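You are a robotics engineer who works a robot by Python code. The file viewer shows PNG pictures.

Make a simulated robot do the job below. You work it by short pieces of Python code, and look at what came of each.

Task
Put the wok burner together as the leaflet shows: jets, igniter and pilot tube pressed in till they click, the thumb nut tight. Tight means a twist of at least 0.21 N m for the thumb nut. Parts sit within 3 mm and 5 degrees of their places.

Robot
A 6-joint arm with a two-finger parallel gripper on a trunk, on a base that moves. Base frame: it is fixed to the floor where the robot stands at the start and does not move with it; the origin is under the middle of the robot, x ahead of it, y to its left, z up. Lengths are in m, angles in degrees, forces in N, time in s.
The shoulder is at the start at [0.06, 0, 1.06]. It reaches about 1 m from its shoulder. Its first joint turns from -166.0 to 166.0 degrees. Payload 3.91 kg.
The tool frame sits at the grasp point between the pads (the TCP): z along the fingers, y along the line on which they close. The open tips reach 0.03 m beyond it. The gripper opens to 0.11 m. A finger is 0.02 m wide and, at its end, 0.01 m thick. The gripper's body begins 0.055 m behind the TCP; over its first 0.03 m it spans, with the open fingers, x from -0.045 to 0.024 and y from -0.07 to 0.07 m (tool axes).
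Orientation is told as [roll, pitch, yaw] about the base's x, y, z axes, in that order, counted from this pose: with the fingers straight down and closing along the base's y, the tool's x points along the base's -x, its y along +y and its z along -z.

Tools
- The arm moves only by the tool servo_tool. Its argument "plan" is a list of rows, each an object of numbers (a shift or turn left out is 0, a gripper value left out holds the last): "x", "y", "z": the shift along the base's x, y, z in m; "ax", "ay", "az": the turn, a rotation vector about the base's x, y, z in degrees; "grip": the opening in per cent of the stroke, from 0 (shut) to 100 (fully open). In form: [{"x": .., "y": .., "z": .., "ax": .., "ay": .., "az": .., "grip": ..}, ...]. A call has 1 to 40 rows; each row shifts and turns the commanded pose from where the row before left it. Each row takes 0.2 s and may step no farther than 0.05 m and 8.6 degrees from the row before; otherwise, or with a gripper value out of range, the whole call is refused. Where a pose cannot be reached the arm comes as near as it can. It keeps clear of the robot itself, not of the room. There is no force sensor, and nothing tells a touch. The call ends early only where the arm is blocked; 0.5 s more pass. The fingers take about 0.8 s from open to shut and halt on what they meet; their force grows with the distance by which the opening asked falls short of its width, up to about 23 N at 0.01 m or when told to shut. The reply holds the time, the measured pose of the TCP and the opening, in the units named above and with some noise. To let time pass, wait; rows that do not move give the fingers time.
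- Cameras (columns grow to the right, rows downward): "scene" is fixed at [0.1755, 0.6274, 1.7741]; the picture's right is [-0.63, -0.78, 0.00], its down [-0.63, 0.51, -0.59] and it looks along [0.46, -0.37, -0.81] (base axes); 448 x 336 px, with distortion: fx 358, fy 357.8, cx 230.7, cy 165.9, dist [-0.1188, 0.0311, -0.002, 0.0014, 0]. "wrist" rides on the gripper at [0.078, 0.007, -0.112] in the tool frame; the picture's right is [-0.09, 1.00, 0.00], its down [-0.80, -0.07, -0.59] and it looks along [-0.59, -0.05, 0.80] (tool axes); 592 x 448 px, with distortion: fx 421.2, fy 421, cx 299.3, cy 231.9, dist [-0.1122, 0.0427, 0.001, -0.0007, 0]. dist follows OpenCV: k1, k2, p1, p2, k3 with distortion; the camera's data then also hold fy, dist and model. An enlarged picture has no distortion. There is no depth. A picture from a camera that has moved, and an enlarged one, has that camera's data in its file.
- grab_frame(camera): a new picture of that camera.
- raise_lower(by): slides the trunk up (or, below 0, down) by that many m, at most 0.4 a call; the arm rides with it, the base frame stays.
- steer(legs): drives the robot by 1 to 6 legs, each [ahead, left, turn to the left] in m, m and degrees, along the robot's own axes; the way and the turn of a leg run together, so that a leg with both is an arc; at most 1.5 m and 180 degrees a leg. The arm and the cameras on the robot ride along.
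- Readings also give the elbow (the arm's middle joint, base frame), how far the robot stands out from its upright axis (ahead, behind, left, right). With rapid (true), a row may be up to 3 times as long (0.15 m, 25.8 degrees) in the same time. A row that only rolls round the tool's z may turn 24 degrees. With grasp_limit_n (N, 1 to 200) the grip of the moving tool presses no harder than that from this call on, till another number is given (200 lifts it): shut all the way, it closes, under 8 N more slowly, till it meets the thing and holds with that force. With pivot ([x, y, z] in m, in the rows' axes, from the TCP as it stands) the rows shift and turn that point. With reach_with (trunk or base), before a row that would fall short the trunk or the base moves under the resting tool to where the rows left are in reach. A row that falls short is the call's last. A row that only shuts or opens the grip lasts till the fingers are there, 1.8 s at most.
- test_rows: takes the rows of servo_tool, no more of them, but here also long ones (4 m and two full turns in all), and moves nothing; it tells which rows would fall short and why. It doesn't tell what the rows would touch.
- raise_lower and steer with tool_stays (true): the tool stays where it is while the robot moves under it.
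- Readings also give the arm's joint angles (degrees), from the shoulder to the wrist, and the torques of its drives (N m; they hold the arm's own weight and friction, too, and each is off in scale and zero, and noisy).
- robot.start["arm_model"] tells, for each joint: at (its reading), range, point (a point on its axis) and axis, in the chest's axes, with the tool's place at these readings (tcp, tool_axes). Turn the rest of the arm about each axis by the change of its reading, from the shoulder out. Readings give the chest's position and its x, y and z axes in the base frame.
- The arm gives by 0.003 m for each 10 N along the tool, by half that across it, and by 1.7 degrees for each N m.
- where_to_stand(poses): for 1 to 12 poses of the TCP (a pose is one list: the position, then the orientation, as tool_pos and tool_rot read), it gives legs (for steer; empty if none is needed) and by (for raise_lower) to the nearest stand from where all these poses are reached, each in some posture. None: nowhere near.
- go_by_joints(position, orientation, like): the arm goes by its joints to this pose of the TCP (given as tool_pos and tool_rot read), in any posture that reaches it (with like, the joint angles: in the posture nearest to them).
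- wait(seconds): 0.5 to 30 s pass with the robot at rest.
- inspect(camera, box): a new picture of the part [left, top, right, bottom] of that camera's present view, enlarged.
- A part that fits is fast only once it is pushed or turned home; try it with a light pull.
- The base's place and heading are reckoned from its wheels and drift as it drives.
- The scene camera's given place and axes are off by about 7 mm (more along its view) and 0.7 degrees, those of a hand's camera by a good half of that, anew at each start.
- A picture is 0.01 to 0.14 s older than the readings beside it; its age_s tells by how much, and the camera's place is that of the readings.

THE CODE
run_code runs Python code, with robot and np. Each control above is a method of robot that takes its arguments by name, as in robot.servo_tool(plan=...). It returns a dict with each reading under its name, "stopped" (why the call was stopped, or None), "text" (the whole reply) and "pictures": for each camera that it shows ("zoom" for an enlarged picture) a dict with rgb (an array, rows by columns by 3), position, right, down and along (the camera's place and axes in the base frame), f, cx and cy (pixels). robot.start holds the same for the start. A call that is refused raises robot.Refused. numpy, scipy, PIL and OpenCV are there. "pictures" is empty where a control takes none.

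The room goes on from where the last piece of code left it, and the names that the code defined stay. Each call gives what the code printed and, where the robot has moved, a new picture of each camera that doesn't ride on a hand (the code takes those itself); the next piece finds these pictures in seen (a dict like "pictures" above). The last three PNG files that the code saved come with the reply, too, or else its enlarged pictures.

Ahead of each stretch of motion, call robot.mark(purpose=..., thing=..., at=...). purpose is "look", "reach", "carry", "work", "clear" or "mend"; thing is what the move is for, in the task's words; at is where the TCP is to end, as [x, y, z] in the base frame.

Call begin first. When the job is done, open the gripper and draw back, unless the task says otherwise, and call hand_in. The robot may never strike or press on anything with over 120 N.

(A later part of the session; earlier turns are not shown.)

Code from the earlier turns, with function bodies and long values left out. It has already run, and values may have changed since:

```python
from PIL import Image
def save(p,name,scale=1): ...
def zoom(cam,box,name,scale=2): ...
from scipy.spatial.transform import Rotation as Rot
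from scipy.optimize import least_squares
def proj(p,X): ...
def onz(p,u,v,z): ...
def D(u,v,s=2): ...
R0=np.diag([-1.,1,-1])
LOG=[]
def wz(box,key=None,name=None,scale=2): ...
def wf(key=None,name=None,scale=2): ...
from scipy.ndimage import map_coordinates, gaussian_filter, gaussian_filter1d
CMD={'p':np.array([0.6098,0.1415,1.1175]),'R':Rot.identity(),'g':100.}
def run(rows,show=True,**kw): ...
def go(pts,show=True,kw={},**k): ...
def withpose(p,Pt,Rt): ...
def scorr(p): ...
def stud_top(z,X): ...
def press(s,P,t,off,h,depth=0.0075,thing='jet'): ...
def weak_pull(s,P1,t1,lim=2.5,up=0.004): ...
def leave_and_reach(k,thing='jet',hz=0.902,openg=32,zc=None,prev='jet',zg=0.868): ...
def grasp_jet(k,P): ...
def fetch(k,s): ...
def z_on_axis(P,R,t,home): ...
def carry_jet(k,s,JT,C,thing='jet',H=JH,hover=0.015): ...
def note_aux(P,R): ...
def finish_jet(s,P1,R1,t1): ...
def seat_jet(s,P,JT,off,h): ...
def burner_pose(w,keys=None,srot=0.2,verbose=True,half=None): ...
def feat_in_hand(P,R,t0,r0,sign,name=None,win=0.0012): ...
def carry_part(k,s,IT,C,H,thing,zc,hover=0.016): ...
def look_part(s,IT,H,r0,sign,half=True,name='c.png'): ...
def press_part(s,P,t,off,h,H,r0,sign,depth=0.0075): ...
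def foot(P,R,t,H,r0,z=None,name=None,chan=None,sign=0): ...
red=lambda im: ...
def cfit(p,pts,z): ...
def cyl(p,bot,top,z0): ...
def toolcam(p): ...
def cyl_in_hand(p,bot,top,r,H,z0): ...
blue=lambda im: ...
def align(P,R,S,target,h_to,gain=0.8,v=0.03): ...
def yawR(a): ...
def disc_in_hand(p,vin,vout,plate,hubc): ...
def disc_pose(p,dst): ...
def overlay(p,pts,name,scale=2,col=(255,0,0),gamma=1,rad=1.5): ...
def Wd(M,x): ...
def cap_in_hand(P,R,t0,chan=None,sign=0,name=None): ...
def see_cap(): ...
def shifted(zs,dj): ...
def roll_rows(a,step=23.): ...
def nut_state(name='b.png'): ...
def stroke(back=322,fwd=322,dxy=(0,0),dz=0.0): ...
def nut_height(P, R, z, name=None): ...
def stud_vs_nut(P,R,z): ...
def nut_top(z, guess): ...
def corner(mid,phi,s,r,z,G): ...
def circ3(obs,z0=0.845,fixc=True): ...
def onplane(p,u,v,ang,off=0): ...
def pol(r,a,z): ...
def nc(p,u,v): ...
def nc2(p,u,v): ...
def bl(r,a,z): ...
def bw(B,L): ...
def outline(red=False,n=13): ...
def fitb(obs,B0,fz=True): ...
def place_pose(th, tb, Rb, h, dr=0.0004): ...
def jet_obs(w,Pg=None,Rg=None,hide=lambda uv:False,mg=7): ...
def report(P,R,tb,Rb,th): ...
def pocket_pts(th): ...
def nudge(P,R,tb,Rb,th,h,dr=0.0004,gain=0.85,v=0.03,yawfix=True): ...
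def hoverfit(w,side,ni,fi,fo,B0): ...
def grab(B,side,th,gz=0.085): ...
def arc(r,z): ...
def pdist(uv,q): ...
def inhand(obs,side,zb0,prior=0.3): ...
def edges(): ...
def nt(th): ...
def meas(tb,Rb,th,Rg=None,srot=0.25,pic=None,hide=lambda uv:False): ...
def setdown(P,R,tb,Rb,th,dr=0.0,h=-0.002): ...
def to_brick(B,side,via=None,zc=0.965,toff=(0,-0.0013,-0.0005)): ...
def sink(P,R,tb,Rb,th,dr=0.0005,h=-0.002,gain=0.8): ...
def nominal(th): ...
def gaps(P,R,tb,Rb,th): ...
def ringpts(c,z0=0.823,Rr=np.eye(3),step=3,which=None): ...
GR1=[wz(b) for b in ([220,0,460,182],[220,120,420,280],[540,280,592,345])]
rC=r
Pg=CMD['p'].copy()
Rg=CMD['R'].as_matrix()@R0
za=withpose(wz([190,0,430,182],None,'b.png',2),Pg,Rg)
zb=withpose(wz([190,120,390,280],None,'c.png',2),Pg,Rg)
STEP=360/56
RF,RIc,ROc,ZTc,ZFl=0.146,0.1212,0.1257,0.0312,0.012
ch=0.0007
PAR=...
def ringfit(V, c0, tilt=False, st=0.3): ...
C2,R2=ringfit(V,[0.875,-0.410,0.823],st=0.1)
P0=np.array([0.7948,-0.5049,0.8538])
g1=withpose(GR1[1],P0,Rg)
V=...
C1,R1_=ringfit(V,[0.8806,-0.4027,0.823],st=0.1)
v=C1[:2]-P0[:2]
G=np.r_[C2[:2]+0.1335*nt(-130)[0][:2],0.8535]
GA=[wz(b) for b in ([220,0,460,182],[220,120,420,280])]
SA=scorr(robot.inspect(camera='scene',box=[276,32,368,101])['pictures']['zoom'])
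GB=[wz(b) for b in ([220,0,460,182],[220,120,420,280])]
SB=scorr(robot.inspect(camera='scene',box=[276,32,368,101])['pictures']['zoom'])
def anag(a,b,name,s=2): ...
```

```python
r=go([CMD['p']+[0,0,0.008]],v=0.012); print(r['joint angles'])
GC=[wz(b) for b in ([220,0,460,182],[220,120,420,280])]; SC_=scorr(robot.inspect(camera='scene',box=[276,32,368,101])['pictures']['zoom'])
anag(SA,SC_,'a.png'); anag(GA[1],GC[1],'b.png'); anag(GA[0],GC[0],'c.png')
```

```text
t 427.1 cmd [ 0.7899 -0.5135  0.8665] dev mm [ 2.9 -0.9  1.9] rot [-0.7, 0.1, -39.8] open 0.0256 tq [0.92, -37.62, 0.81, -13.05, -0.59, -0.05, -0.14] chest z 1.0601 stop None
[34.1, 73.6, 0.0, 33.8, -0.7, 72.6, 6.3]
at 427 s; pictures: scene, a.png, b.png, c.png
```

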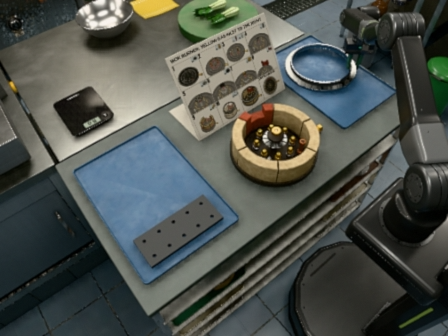

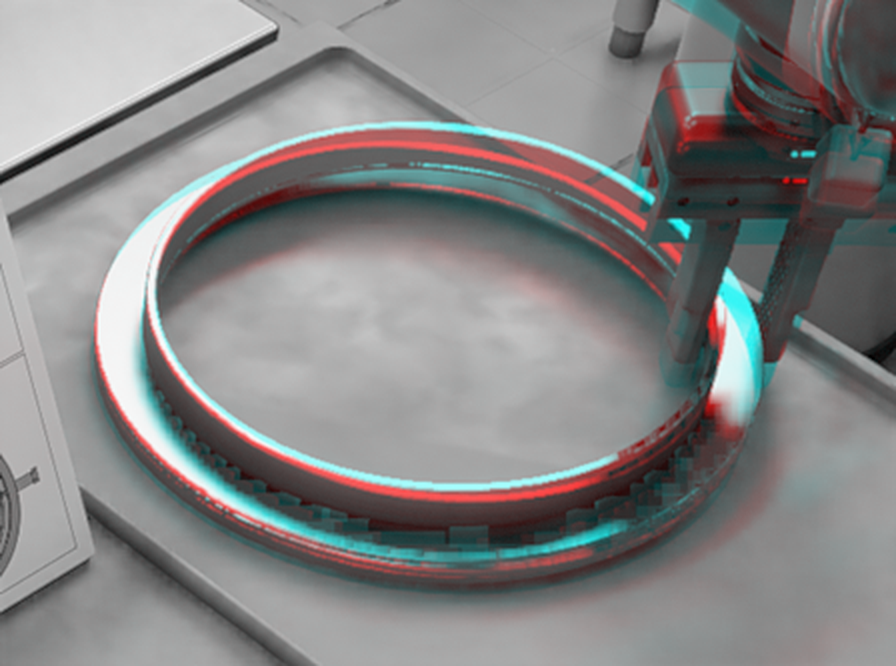

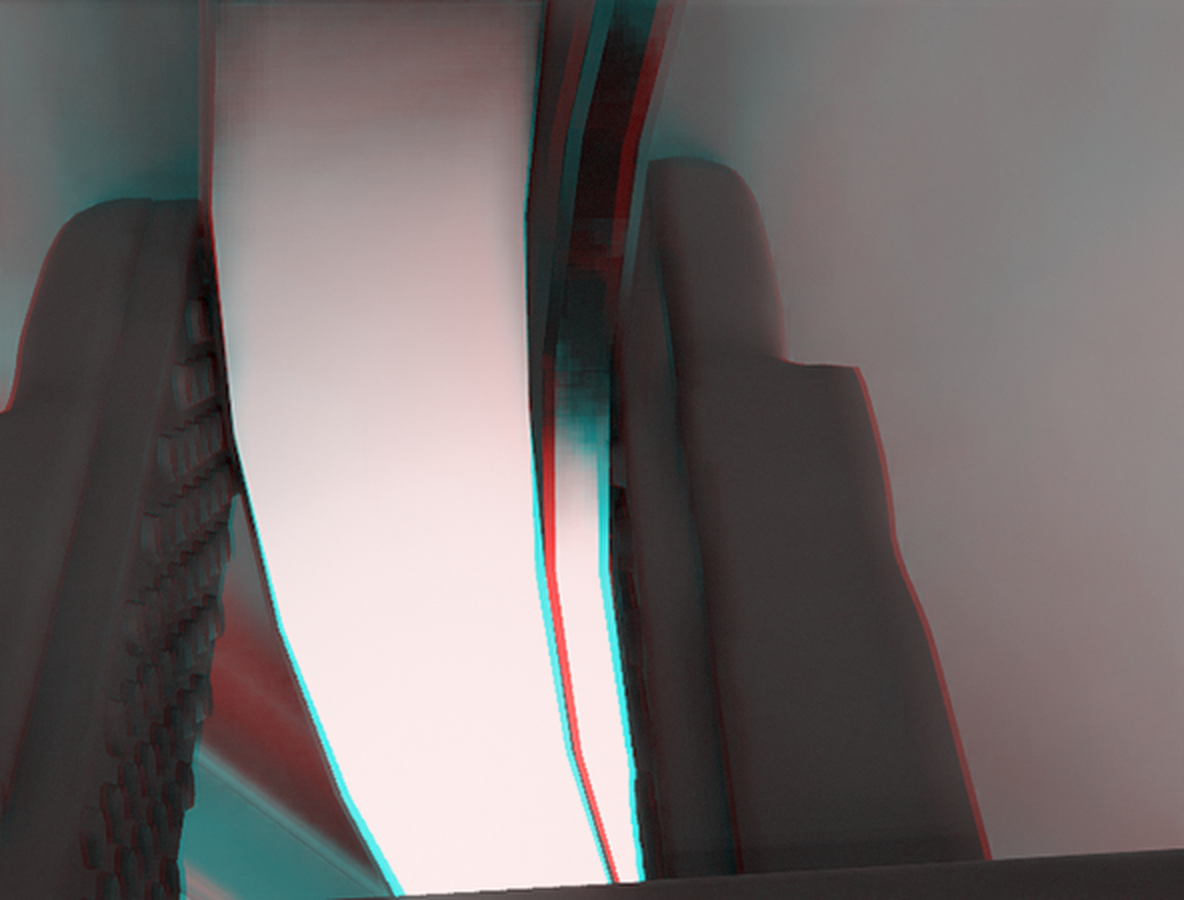

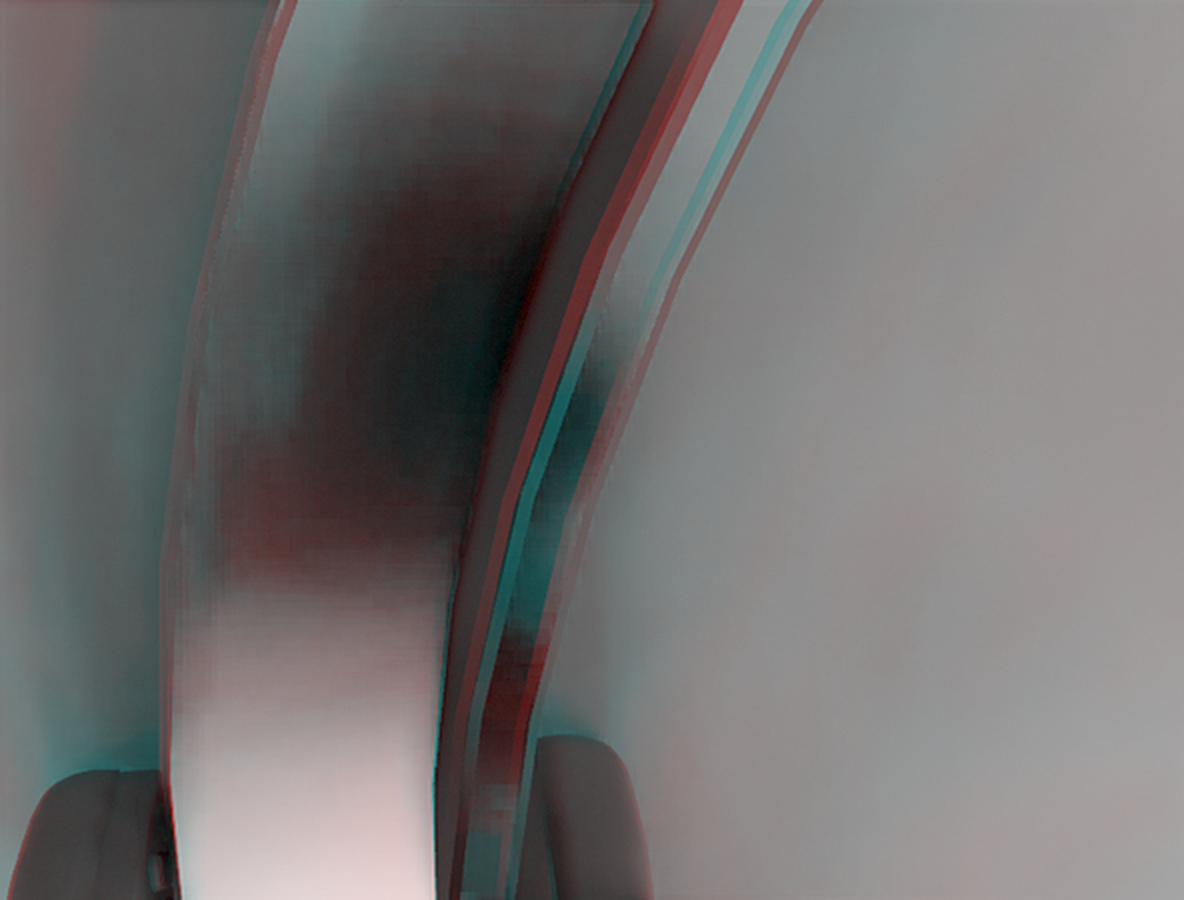

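```python
def ringpose(q): return q[:3],Rot.from_rotvec([q[3],q[4],0]).as_matrix()
def scene_ring(p,c0,rv0=(0,0),skip=None,win=7,prior=None,show=None,iters=4):
    # ridge of the collar's bright top face
    img=p['rgb'].astype(float).min(2); q=np.r_[c0,rv0]; A=np.arange(0,360,2.)
    if skip: A=A[np.abs((A-skip[0]+180)%360-180)>skip[1]]
    a=np.radians(A); L=np.stack([0.12345*np.cos(a),0.12345*np.sin(a),0*a+ZTc],1); T=np.stack([-np.sin(a),np.cos(a),0*a],1)*1e-3
    for it in range(iters):
        c,Rr=ringpose(q); uv=proj(p,c+L@Rr.T); t=proj(p,c+(L+T)@Rr.T)-uv; t/=np.linalg.norm(t,axis=1)[:,None]; nrm=np.stack([t[:,1],-t[:,0]],1)
        cc=proj(p,c+Rr@[0,0,ZTc])[0]; nrm*=np.sign(((uv-cc)*nrm).sum(1))[:,None]
        # inner edge of the bright band: dark inside, bright outside
        Li=L*[0.1219/0.12345,0.1219/0.12345,1]; uv=proj(p,c+Li@Rr.T)
        s=np.arange(-win,win,0.1); X=uv[:,None,:]+nrm[:,None,:]*s[None,:,None]
        I=map_coordinates(img,[X[...,1],X[...,0]],order=1,mode='nearest'); Gd=gaussian_filter1d(I,6,axis=1,order=1,mode='nearest')
        j=Gd.argmax(1); g=Gd.max(1); ok=(j>1)&(j<len(s)-2)&(g>0.4*np.percentile(g,70)); M=X[np.arange(len(a)),j]
        def f(q):
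            c,Rr=ringpose(q); e=((proj(p,c+Li[ok]@Rr.T)-M[ok])*nrm[ok]).sum(1)/0.3
            return np.r_[e,prior(q)] if prior else e
        so=least_squares(f,q,x_scale=1e-3,loss='cauchy'); q=so.x; win=max(win*0.6,2.0)
    c,Rr=ringpose(q)
    if show: overlay(p,ringpts(c,c[2],Rr,which=['cti','fto','sbo']),show,2,col=(255,0,0),rad=1)
    return q,ok.sum(),np.median(np.abs(so.fun))*0.3
na=nt(-130)[0]
for nm,p in (('flat',SA),('5mm',SB),('13mm',SC_)):
    q,nn,e=scene_ring(p,[0.8745,-0.409,0.823+(0.006 if nm=='13mm' else 0)],skip=(-130,45),show='a.png'); c,Rr=ringpose(q)
    print(nm,np.round(q[:3],4),np.round(np.degrees(q[3:]),2),nn,round(e,2),'near',np.round(c+Rr@(na*0.146),4),'far',np.round(c-Rr@(na*0.146),4))
print(robot.start['arm_model'])
```

```text
flat [ 0.8782 -0.418   0.82  ] [0.05 0.01] 126 0.11 near [ 0.7844 -0.5299  0.8199] far [ 0.9721 -0.3062  0.8201]
5mm [ 0.8781 -0.4181  0.8216] [-0.37  0.46] 126 0.11 near [ 0.7843 -0.5299  0.823 ] far [ 0.972  -0.3063  0.8201]
13mm [ 0.8786 -0.4202  0.8272] [-2.51  0.93] 127 0.11 near [ 0.7848 -0.5319  0.8336] far [ 0.9724 -0.3085  0.8208]
{'at': [-29.04, 17.75, 0.0, 90.8, 0.0, 71.45, 29.04], 'range': [[-164.0, 164.0], [-84.0, 118.0], [0.0, 0.0], [2.0, 152.0], [-164.0, 164.0], [-115.0, 115.0], [-172.0, 172.0]], 'point': [[0.0595, -0.0004, -0.1798], [0.0594, -0.0005, 0.0002], [0.0937, 0.0185, 0.123], [0.1321, 0.0398, 0.425], [0.2138, 0.0851, 0.341], [0.4483, 0.1409, 0.2633], [0.4484, 0.1409, 0.1933]], 'axis': [[0.0006, 0.0005, -1.0], [-0.4854, 0.8743, 0.0002], [0.0, 0.0, 0.0], [-0.4854, 0.8743, 0.0002], [0.8291, 0.4603, -0.3174], [-0.4854, 0.8743, 0.0002], [0.0006, 0.0005, -1.0]], 'slides': [False, False, False, False, False, False, False], 'tcp': [0.4484, 0.141, 0.0583], 'tool_axes': [[-1.0, 0.0001, -0.0006], [0.0001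, 1.0, 0.0005], [0.0006, 0.0005, -1.0]]}
at 427 s; pictures: a.png
```

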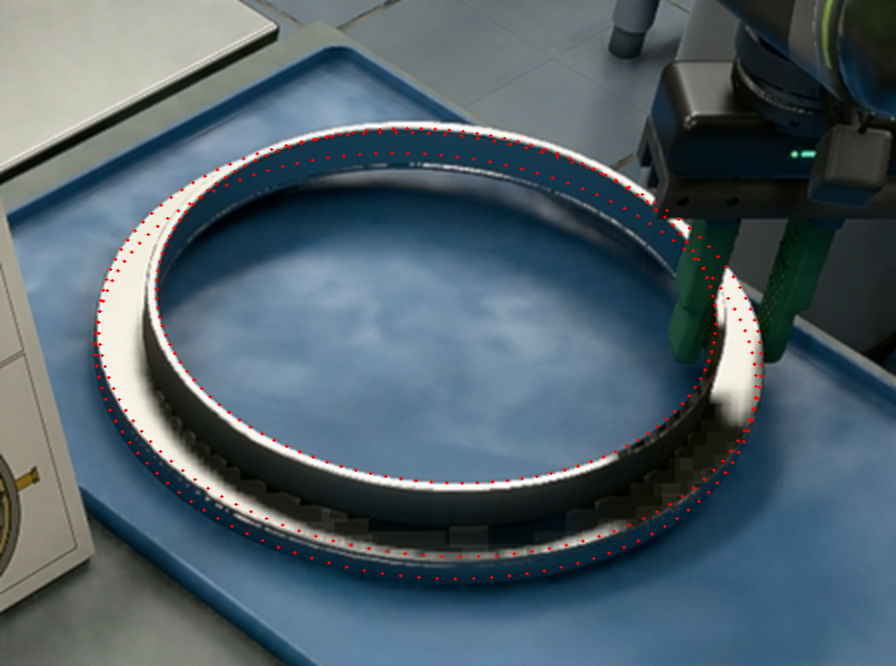

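```python
AM=robot.start['arm_model']; JJ=[0,1,3,4,5,6]
def fk(q):
    Pn=np.array(AM['point'],float); Ax=np.array(AM['axis'],float); t=np.array(AM['tcp'],float); Rt=np.array(AM['tool_axes'],float).T; Rs={}; Rc=np.eye(3)
    for j in JJ:
        Rj=Rot.from_rotvec(Ax[j]/np.linalg.norm(Ax[j])*np.radians(q[j]-AM['at'][j])).as_matrix()
        for k in range(j+1,7): Pn[k]=Pn[j]+Rj@(Pn[k]-Pn[j]); Ax[k]=Rj@Ax[k]
        t=Pn[j]+Rj@(t-Pn[j]); Rt=Rj@Rt; Rc=Rj@Rc; Rs[j]=Rc.copy()
    return Pn,Ax,t,Rt,Rs
def jac(q):
    Pn,Ax,t,Rt,Rs=fk(q); return np.array([np.r_[np.cross(Ax[j],t-Pn[j]),Ax[j]] for j in JJ])
def gfeat(q,i):
    Pn,Ax,t,Rt,Rs=fk(q); j=JJ[i]; v=np.cross([0,0,1.],Ax[j])
    return np.r_[1,np.concatenate([v@Rs[k] for k in JJ if k>=j and k>0])]
ent=[l for l in LOG if 'joint angles' in l]
free=[l for l in ent if (l['opening']>0.036 and l['tool_pos'][2]>0.85 and not(0.054<l['opening']<0.056)) or (l['clock']<180 and l['tool_pos'][2]>0.93)]
print(len(ent),len(free))
GM=[]
for i,j in enumerate(JJ):
    A=np.array([gfeat(l['joint angles'],i) for l in free]); y=np.array([l['joint torques'][j] for l in free])
    if j in (0,6): A=A[:,:1]
    c=np.linalg.solve(A.T@A+1e-3*np.eye(A.shape[1]),A.T@y); GM.append(c); print('J',j+1,'rms',np.round(np.std(y-A@c),3))
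def dtau(l): return np.array([l['joint torques'][j]-gfeat(l['joint angles'],i)[:len(GM[i])]@GM[i] for i,j in enumerate(JJ)])
for l in ent:
    if 335<l['clock']<409 and 0.032<l['opening']<0.034 and l['tool_pos'][2]>0.923:
        J=jac(l['joint angles']); d=dtau(l); print(l['clock'],np.round(d,2),'per-N',np.round(J[1:4,2],3),'W',np.round(d[1:4]/J[1:4,2],1))
for l in ent[-9:]:
    print(l['clock'],l['opening'],np.round(dtau(l),2))
print(np.round(jac(ent[-1]['joint angles']),3))
```

```text
201 39
J 1 rms 0.317
J 2 rms 0.322
J 4 rms 0.226
J 5 rms 0.027
J 6 rms 0.05
J 7 rms 0.043
335.6 [ 0.28 -3.42 -1.76 -0.27  0.06 -0.03] per-N [-0.547 -0.262 -0.053] W [6.3 6.7 5.2]
338.6 [-0.11 -3.71 -1.83 -0.38 -0.03  0.04] per-N [-0.551 -0.272 -0.055] W [6.7 6.7 7. ]
339.8 [-0.31 -3.15 -2.42 -0.35 -0.03  0.05] per-N [-0.553 -0.27  -0.054] W [5.7 9.  6.4]
341.2 [-0.07 -3.28 -2.14 -0.3  -0.02  0.01] per-N [-0.552 -0.264 -0.054] W [5.9 8.1 5.6]
350.1 [-0.27 -3.51 -2.18 -0.27  0.02  0.04] per-N [-0.556 -0.266 -0.053] W [6.3 8.2 5. ]
354.4 [-0.35 -3.81 -2.62 -0.3   0.07  0.03] per-N [-0.614 -0.298 -0.058] W [6.2 8.8 5.2]
356.3 [-0.45 -3.27 -2.12 -0.25 -0.06  0.06] per-N [-0.608 -0.294 -0.057] W [5.4 7.2 4.4]
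357.1 [ 0.24 -3.63 -2.7  -0.26 -0.02 -0.02] per-N [-0.609 -0.292 -0.057] W [6.  9.3 4.6]
367.7 [ 0.4  -3.85 -1.87 -0.23  0.02 -0.05] per-N [-0.594 -0.283 -0.057] W [6.5 6.6 4. ]
372.8 [ 0.29 -3.4  -1.77 -0.23  0.03 -0.03] per-N [-0.498 -0.246 -0.05 ] W [6.8 7.2 4.6]
373.6 [-0.54 -3.53 -1.45 -0.3  -0.05  0.06] per-N [-0.5   -0.245 -0.05 ] W [7.1 5.9 6.1]
384.6 [ 0.32 -3.73 -2.44 -0.28  0.12 -0.05] per-N [-0.627 -0.297 -0.058] W [5.9 8.2 4.9]
389.1 [-0.08 -2.16 -1.95 -0.27  0.04 -0.  ] per-N [-0.395 -0.204 -0.043] W [5.5 9.6 6.2]
390.2 [ 0.19 -2.61 -1.27 -0.24 -0.06 -0.02] per-N [-0.394 -0.196 -0.042] W [6.6 6.5 5.6]
400.5 [ 0.3  -4.86 -2.75 -0.28 -0.04 -0.06] per-N [-0.758 -0.354 -0.064] W [6.4 7.8 4.3]
405.3 [-0.12 -2.66 -1.25 -0.31 -0.06  0.03] per-N [-0.426 -0.218 -0.046] W [6.2 5.7 6.8]
406.4 [ 0.25 -2.52 -1.85 -0.27 -0.04 -0.06] per-N [-0.429 -0.215 -0.045] W [5.9 8.6 6.1]
407.3 [-0.39 -2.99 -1.66 -0.31  0.06  0.06] per-N [-0.431 -0.213 -0.045] W [7.  7.8 7. ]
416.3 0.0421 [-0.12 -0.36  0.16  0.01 -0.   -0.02]
417.8 0.0421 [-0.25 -0.4   0.15 -0.05 -0.05  0.07]
418.8 0.0253 [ 0.3   0.54 -0.79 -0.04 -0.17  0.01]
420.7 0.0012 [ 2.45 -0.17 -1.53 -0.52 -0.21  0.37]
421.4 0.0409 [-0.45  0.24 -0.02  0.    0.05  0.06]
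422.9 0.0409 [ 0.24  0.67 -0.44  0.02  0.07 -0.05]
424.0 0.0251 [-0.92  0.21  0.2   0.19 -0.06 -0.1 ]
425.3 0.0251 [-0.52 -3.92 -1.71  0.16  0.03 -0.15]
427.1 0.0256 [ 0.16 -4.89 -3.29  0.32 -0.03 -0.01]
[[-0.464 -0.564 -0.001  0.001  0.    -1.   ]
 [-0.157  0.107 -0.727  0.561  0.828  0.001]
 [-0.298  0.202 -0.329  0.561  0.828  0.001]
 [ 0.093  0.173 -0.064  0.79  -0.535 -0.299]
 [-0.17   0.114  0.     0.558  0.83  -0.011]
 [ 0.     0.    -0.    -0.006 -0.009 -1.   ]]
at 427 s; pictures: none, as the robot has not moved
```

```python
def pose_rows(poses):
    rows=[]; p0,Rp=CMD['p'],CMD['R']
    for p,Rk in poses:
        d=p-p0; a=np.degrees((Rk*Rp.inv()).as_rotvec()); rows.append(dict(x=float(d[0]),y=float(d[1]),z=float(d[2]),ax=float(a[0]),ay=float(a[1]),az=float(a[2]))); p0,Rp=p,Rk
    return rows
def tiltR(az,deg): return Rot.from_rotvec(np.radians(deg)*nt(az)[1])   # lowers the side toward az
def ease(n,e=2):
    wg=np.minimum(np.minimum(np.arange(n)+0.5,np.arange(n)[::-1]+0.5)/e,1); return np.cumsum(wg)/wg.sum()
PIV=np.r_[C2[:2]+0.146*nt(50)[0][:2],C2[2]]; p00,R00=CMD['p'].copy(),CMD['R']
def swing(th): Rk=tiltR(50,th); return PIV+Rk.apply(p00-PIV),Rk*R00
# set-down poses: hinge on the near brick's outer top edge
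HIN=pol(0.137,169.95,0.915)
def lid(th,rho,dz=0):
    Rk=tiltR(169.95,th); return HIN+[0,0,dz]+Rk.apply(-nt(169.95)[0]*(rho+0.1335)+[0,0,0.031-0.008]),Rk*yawR(79.95)
for th in (20,35,43,50):
    print(th,np.round(swing(th)[0],3),robot.test_rows(plan=pose_rows([swing(t) for t in np.linspace(0,th,6)[1:]]))['text'][:200])
Pa,Ra=swing(43); Pe,Re=lid(43,0.125,0.03); print(Pe)
seq=[swing(t) for t in (10,20,30,43)]
for fr in np.linspace(0,1,9)[1:]:
    seq.append((Pa+(Pe-Pa)*fr+[-0.04*np.sin(np.pi*fr),0,0.09*(1-fr)*min(1,fr*4)],yawR(120*fr)*Ra))
seq+=[lid(t,0.13) for t in (43,30,20,10,0)]
print(robot.test_rows(plan=pose_rows(seq))['text'])
# joint path for this sequence
def ik(p,Rk,q0):
    ch_=np.array(rC['chest position']); Rt=Rk.as_matrix()@R0
    def f(x):
        q=np.zeros(7); q[JJ]=x; Pn,Ax,t,Rr,_=fk(q); return np.r_[(t+ch_-p)*10,Rot.from_matrix(Rr@Rt.T).as_rotvec()]
    s=least_squares(f,np.array(q0)[JJ]); q=np.zeros(7); q[JJ]=s.x; return q,np.abs(s.fun).max()
q=r['joint angles']
for p,Rk in seq:
    q,er=ik(p,Rk,q); print(np.round(p,3),np.round(q[JJ]),round(er,4))
```

```text
20 [ 0.81  -0.489  0.959] every row is in reach
35 [ 0.838 -0.456  1.019] every row is in reach
43 [ 0.857 -0.433  1.046] every row is in reach
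50 [ 0.875 -0.412  1.065] would fall short: row 5 (row 5: joint 3 at its end (1 is at the shoulder); short by 0.025 m and 5.0 degrees; no clear posture reaches the last pose from here; it does with the base 0.1 m ahead and 0.0
[0.7151 0.0324 1.1381]
every row is in reach
[ 0.797 -0.504  0.914] [ 30.  71.  35. -10.  76.  12.] 0.0
[ 0.81  -0.489  0.959] [ 26.  70.  32. -20.  83.  17.] 0.0
[ 0.828 -0.468  1.   ] [ 22.  71.  27. -28.  92.  20.] 0.0
[ 0.857 -0.433  1.046] [ 17.  77.  13. -41. 106.  17.] 0.0
[ 0.824 -0.375  1.096] [ 12.  57.  46. -42.  89.  18.] 0.0
[ 0.793 -0.317  1.136] [  7.  44.  64. -44.  79.  15.] 0.0
[ 0.767 -0.259  1.137] [  2.  35.  80. -47.  68.  13.] 0.0
[ 0.746 -0.201  1.137] [ -4.  28.  91. -50.  58.  11.] 0.0
[ 0.731 -0.142  1.137] [ -9.  23.  99. -53.  50.   7.] 0.0
[ 0.722 -0.084  1.137] [-15.  19. 105. -55.  43.   2.] 0.0
[ 0.718 -0.026  1.138] [-20.  17. 107. -55.  36.  -5.] 0.0
[0.715 0.032 1.138] [-24.  16. 108. -53.  29. -15.] 0.0
[0.719 0.032 1.112] [-23.  19. 111. -61.  25.  -6.] 0.0
[0.758 0.025 1.067] [-21.  28.  97. -29.  32. -38.] 0.0
[0.78  0.021 1.027] [-18.  35.  87. -14.  41. -53.] 0.0
[0.796 0.018 0.983] [-16.  43.  79.  -6.  50. -61.] 0.0
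[0.804 0.017 0.938] [-14.  50.  71.  -0.  59. -66.] 0.0
at 427 s; pictures: scene
```

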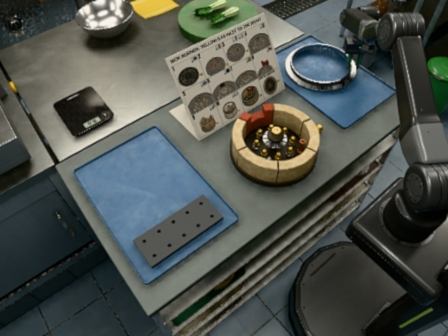

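```python
poses=[]
for k,fr in enumerate(ease(16)):
    p,Rk=swing(35*fr); poses.append((p+[0,0,-0.0012*min(1,(k+1)/2)],Rk))
r=run(pose_rows(poses)); print(np.round(dtau(r),2),r['joint angles'])
GD=[wz(b) for b in ([220,0,460,182],[220,120,420,280])]
w=wf('sw1','a.png',2); anag(GC[1],GD[1],'b.png')
SD=scorr(zoom('scene',[264,16,372,97],'c.png',2))
```

```text
t 430.9 cmd [ 0.8383 -0.4558  1.0178] dev mm [ 3.  -2.7 -0.5] rot [-35.0, 0.3, -40.1] open 0.0256 tq [0.48, -39.21, 0.71, -13.57, -1.68, 0.19, -0.16] chest z 1.0599 stop None
[-0.28 -5.85 -2.45 -0.9   0.33 -0.03] [20.6, 73.9, 0.0, 19.9, -32.9, 98.2, 18.6]
at 431 s; pictures: scene, a.png, b.png, c.png
```

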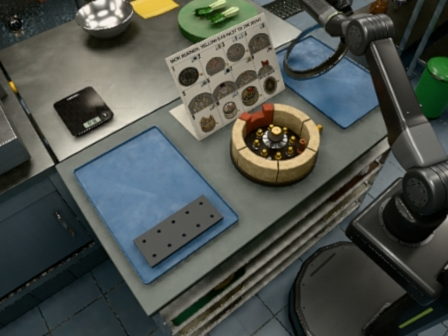

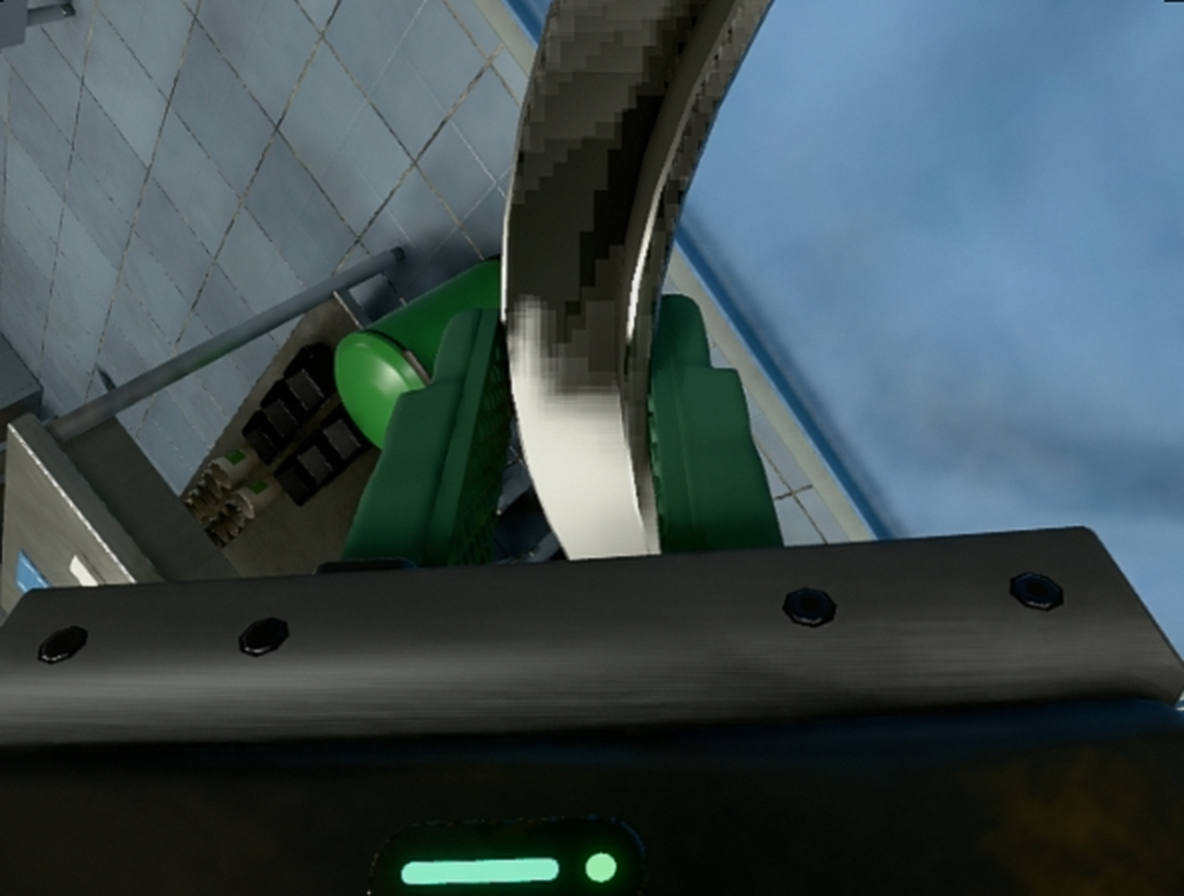

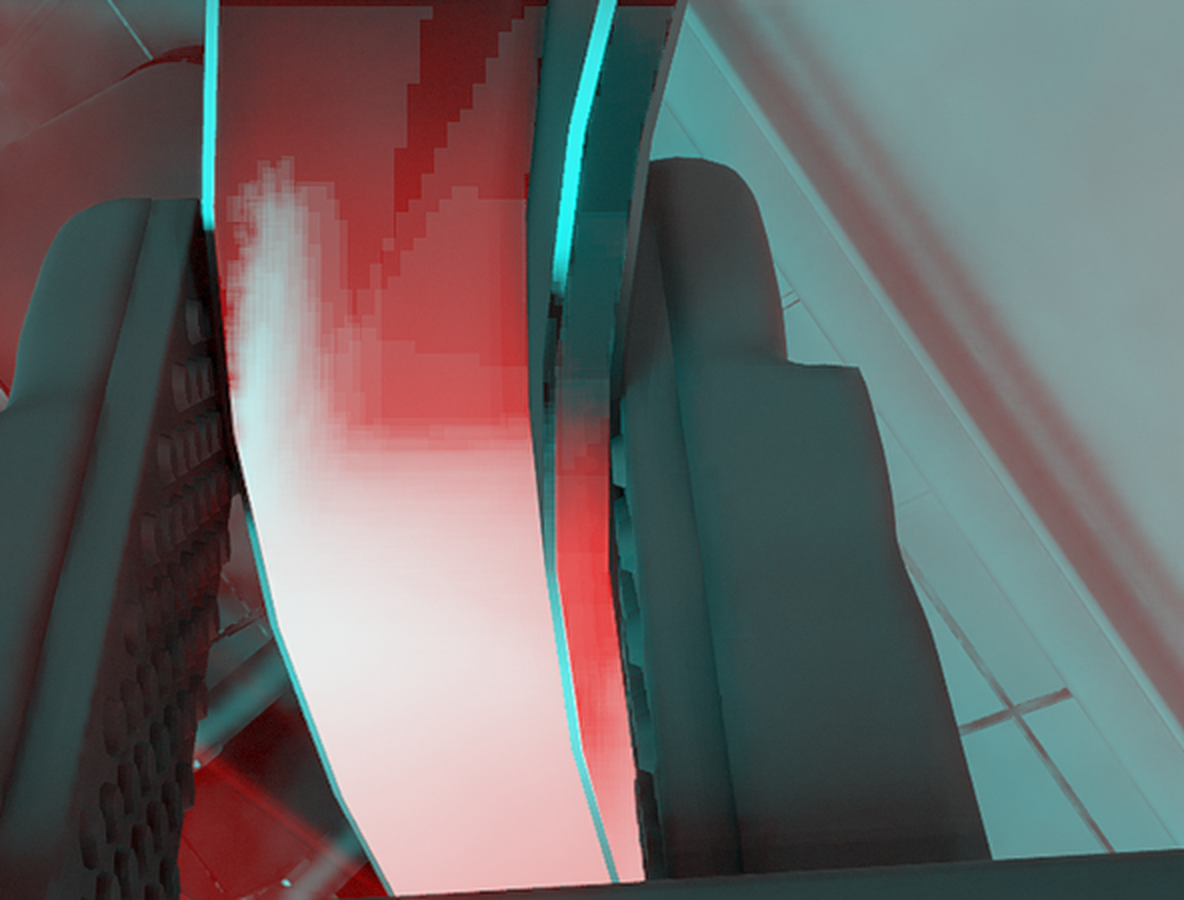

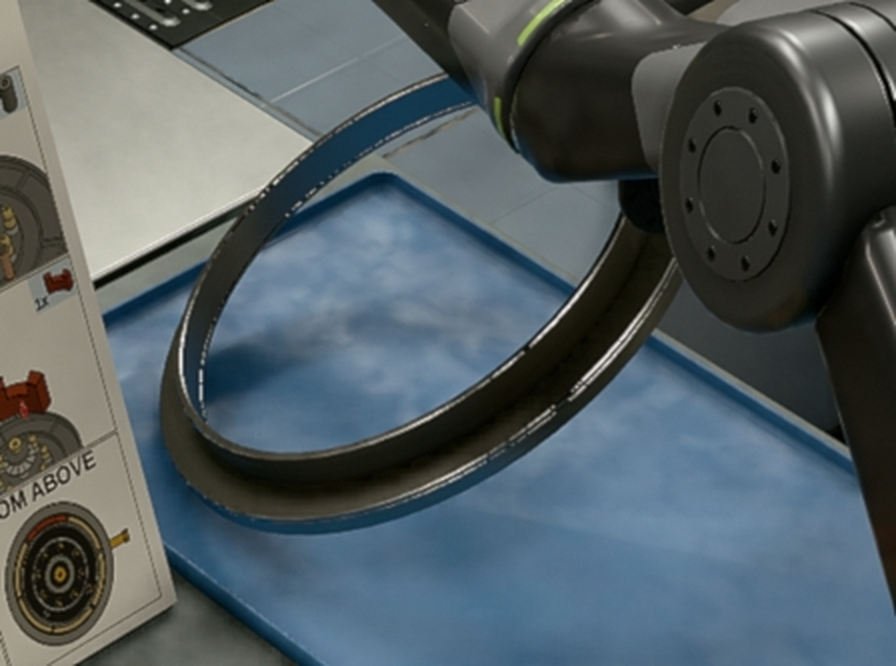

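```python
p=CMD['p'].copy(); Rn=tiltR(50,43)*R00
r=go([p+[-0.018,0.005,0.052]],rots=[Rn],v=0.06,w=10); print(np.round(dtau(r),2),r['joint angles'])
GE=[wz(b) for b in ([220,0,460,182],[220,120,420,280])]
w=wf('sw2'); anag(GD[1],GE[1],'b.png'); anag(GD[0],GE[0],'a.png')
SE=scorr(zoom('scene',[264,16,372,97],'c.png',2))
J=jac(r['joint angles']); d=dtau(r)
for Wt in (7.0,7.5):
    lever=0.1335*np.cos(np.radians(45))+0.017*np.sin(np.radians(45))*-1
    F=np.array([0,0,Wt]); M=np.cross(nt(50)[0]*lever,F); print(Wt,np.round(J@np.r_[F,M]*[1,1,1.2,0.88,1,1],2))
```

```text
t 432.8 cmd [ 0.8203 -0.4508  1.0698] dev mm [ 3.8 -3.   0.7] rot [-42.9, 0.0, -39.8] open 0.0256 tq [0.71, -37.3, 0.76, -13.65, -1.89, 0.3, -0.11] chest z 1.0599 stop None
[-0.05 -4.68 -2.51 -1.19  0.46  0.02] [19.4, 69.6, 0.0, 24.5, -40.4, 100.8, 18.4]
7.0 [-0.   -5.07 -2.84 -0.63  0.13 -0.  ]
7.5 [-0.   -5.43 -3.04 -0.68  0.13 -0.  ]
at 433 s; pictures: scene, b.png, a.png, c.png
```

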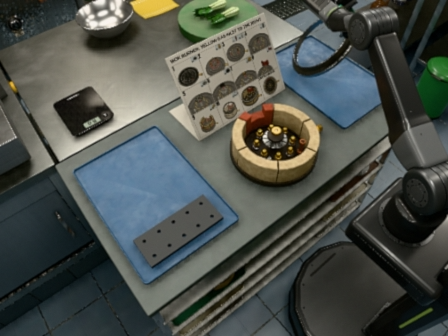

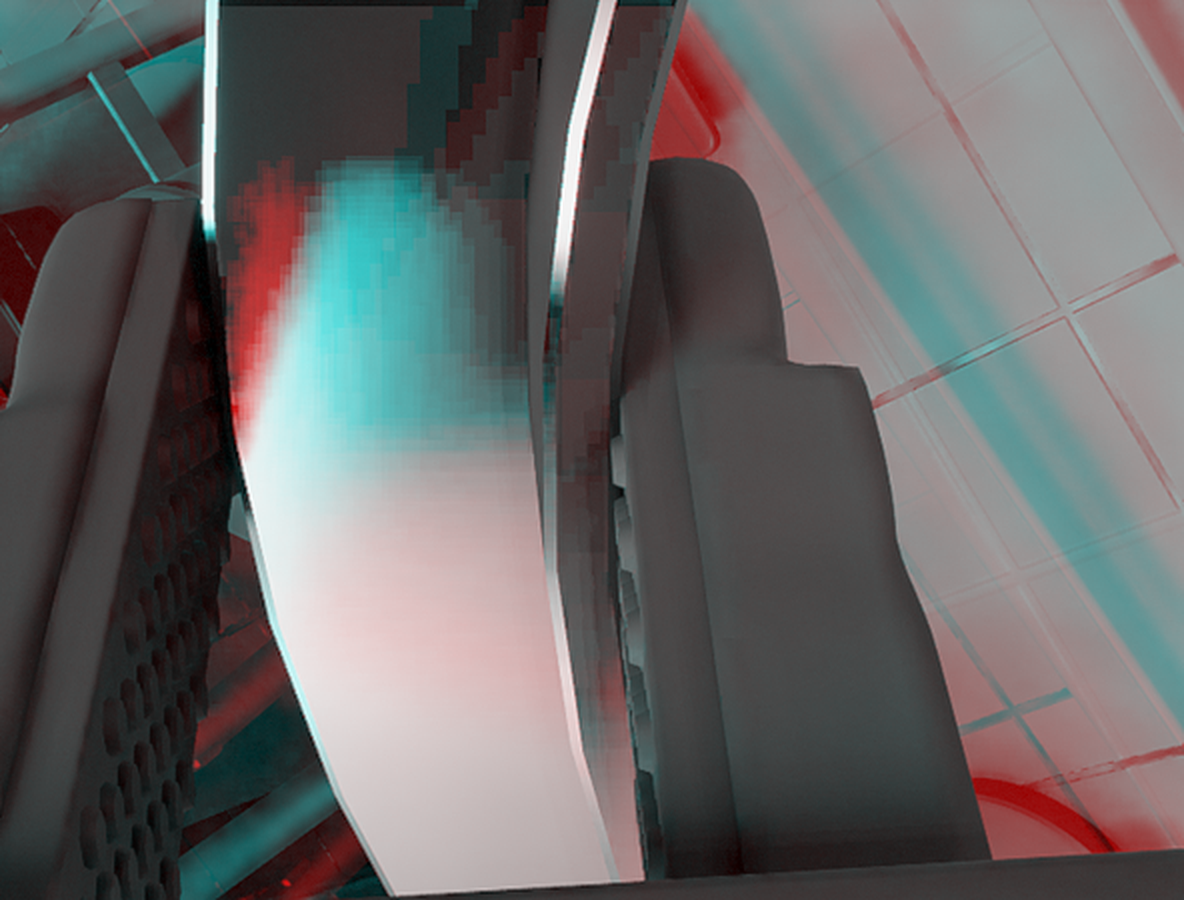

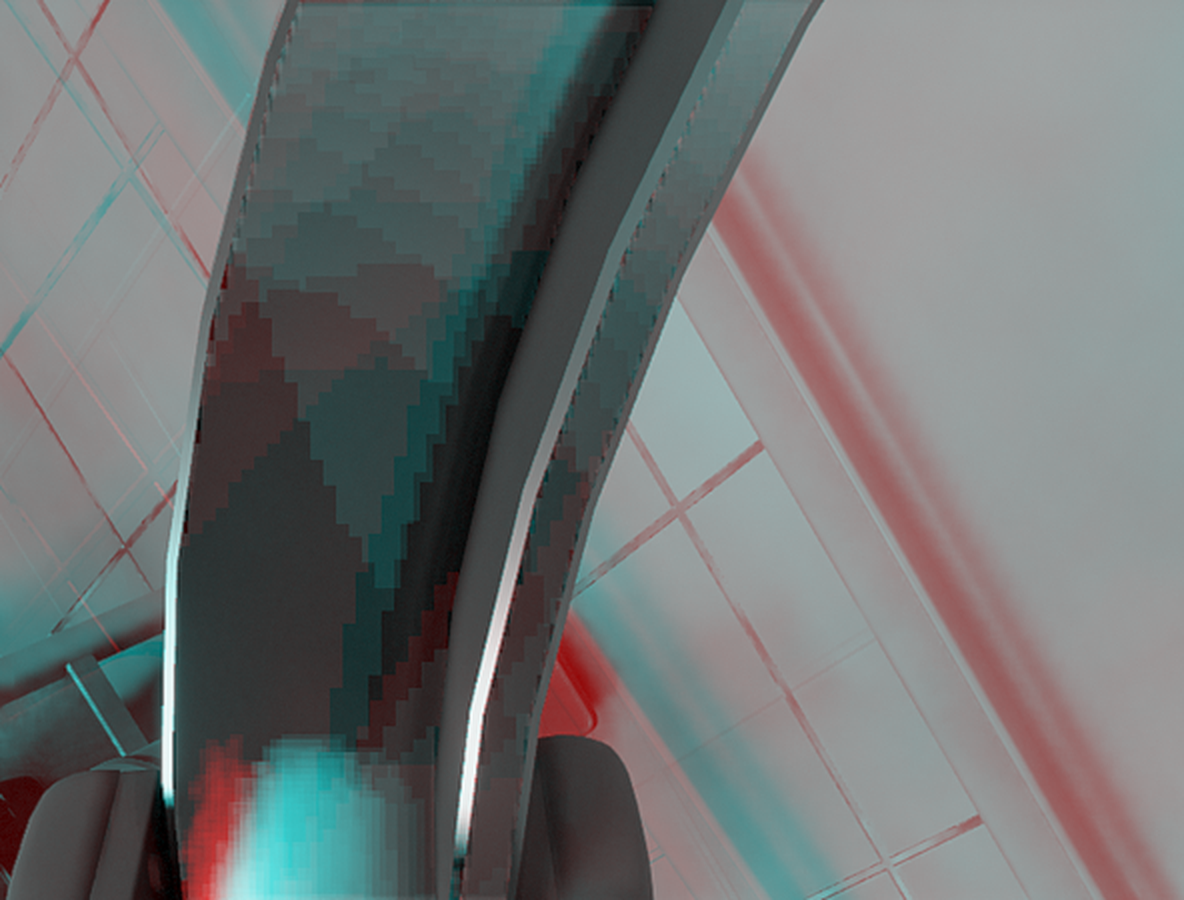

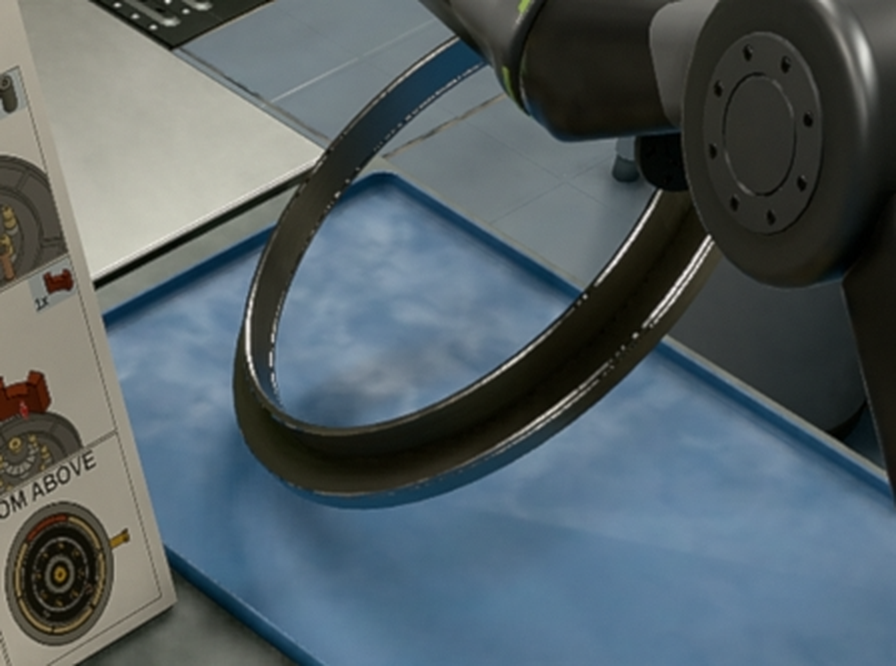

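```python
Rlev=yawR(-40).as_matrix()@R0; Pl=np.array([0,0,1.0])
g0,g1=withpose(GE[0],Pl,Rlev),withpose(GE[1],Pl,Rlev); g2=withpose(GC[1],Pl,Rlev)
V=[(g0,265,62,'fo'),(g0,202,322,'fo'),(g0,167,560,'fo'),(g0,162,785,'fo'),(g0,812,18,'ci'),(g0,678,283,'ci'),(g0,590,515,'ci'),(g0,612,245,'co'),(g0,523,485,'co'),(g0,468,712,'co'),(g0,500,400,'cb'),
(g2,235,440,'fot'),(g2,278,632,'fot'),(g2,343,800,'fot'),(g2,556,570,'cot'),(g2,581,750,'cot'),(g2,609,570,'cit'),(g2,636,755,'cit')]
c0=Pl+0.1335*nt(50)[0]+[0,0,-0.035]
Ch,Rh=ringfit(V,c0,st=3.0)
print('centre in tool',np.round(Rlev.T@(Ch-Pl),4),'axis in tool',np.round(np.degrees(Rlev.T@Rh[:,2]),2))
# the same for the flat state, to take out the fit's own bias
a0,a1=withpose(GA[0],Pl,Rlev),withpose(GA[1],Pl,Rlev)
save(GA[0],'a.png',2); save(GA[1],'b.png',2); save(GC[0],'c.png',2)
print([ (l['clock'],l['tool_rot']) for l in LOG[-6:]])
```

```text
idx [-0.  1.  2.  3. -1. -0.  1. -0.  1.  2.  1.  4.  5.  6.  4.  5.  4.  5.] centre [0.0871 0.1006 0.9656] tilt [-1.73  1.03] max res 6.2 rms 1.98
centre in tool [-0.002   0.133   0.0344] axis in tool [  0.33   1.99 -57.26]
[(422.9, [0.2, 0.3, -39.9]), (424.0, [0.0, 0.3, -40.0]), (425.3, [-0.5, 0.2, -40.1]), (427.1, [-0.7, 0.1, -39.8]), (430.9, [-35.0, 0.3, -40.1]), (432.8, [-42.9, 0.0, -39.8])]
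at 433 s; pictures: a.png, b.png, c.png
```

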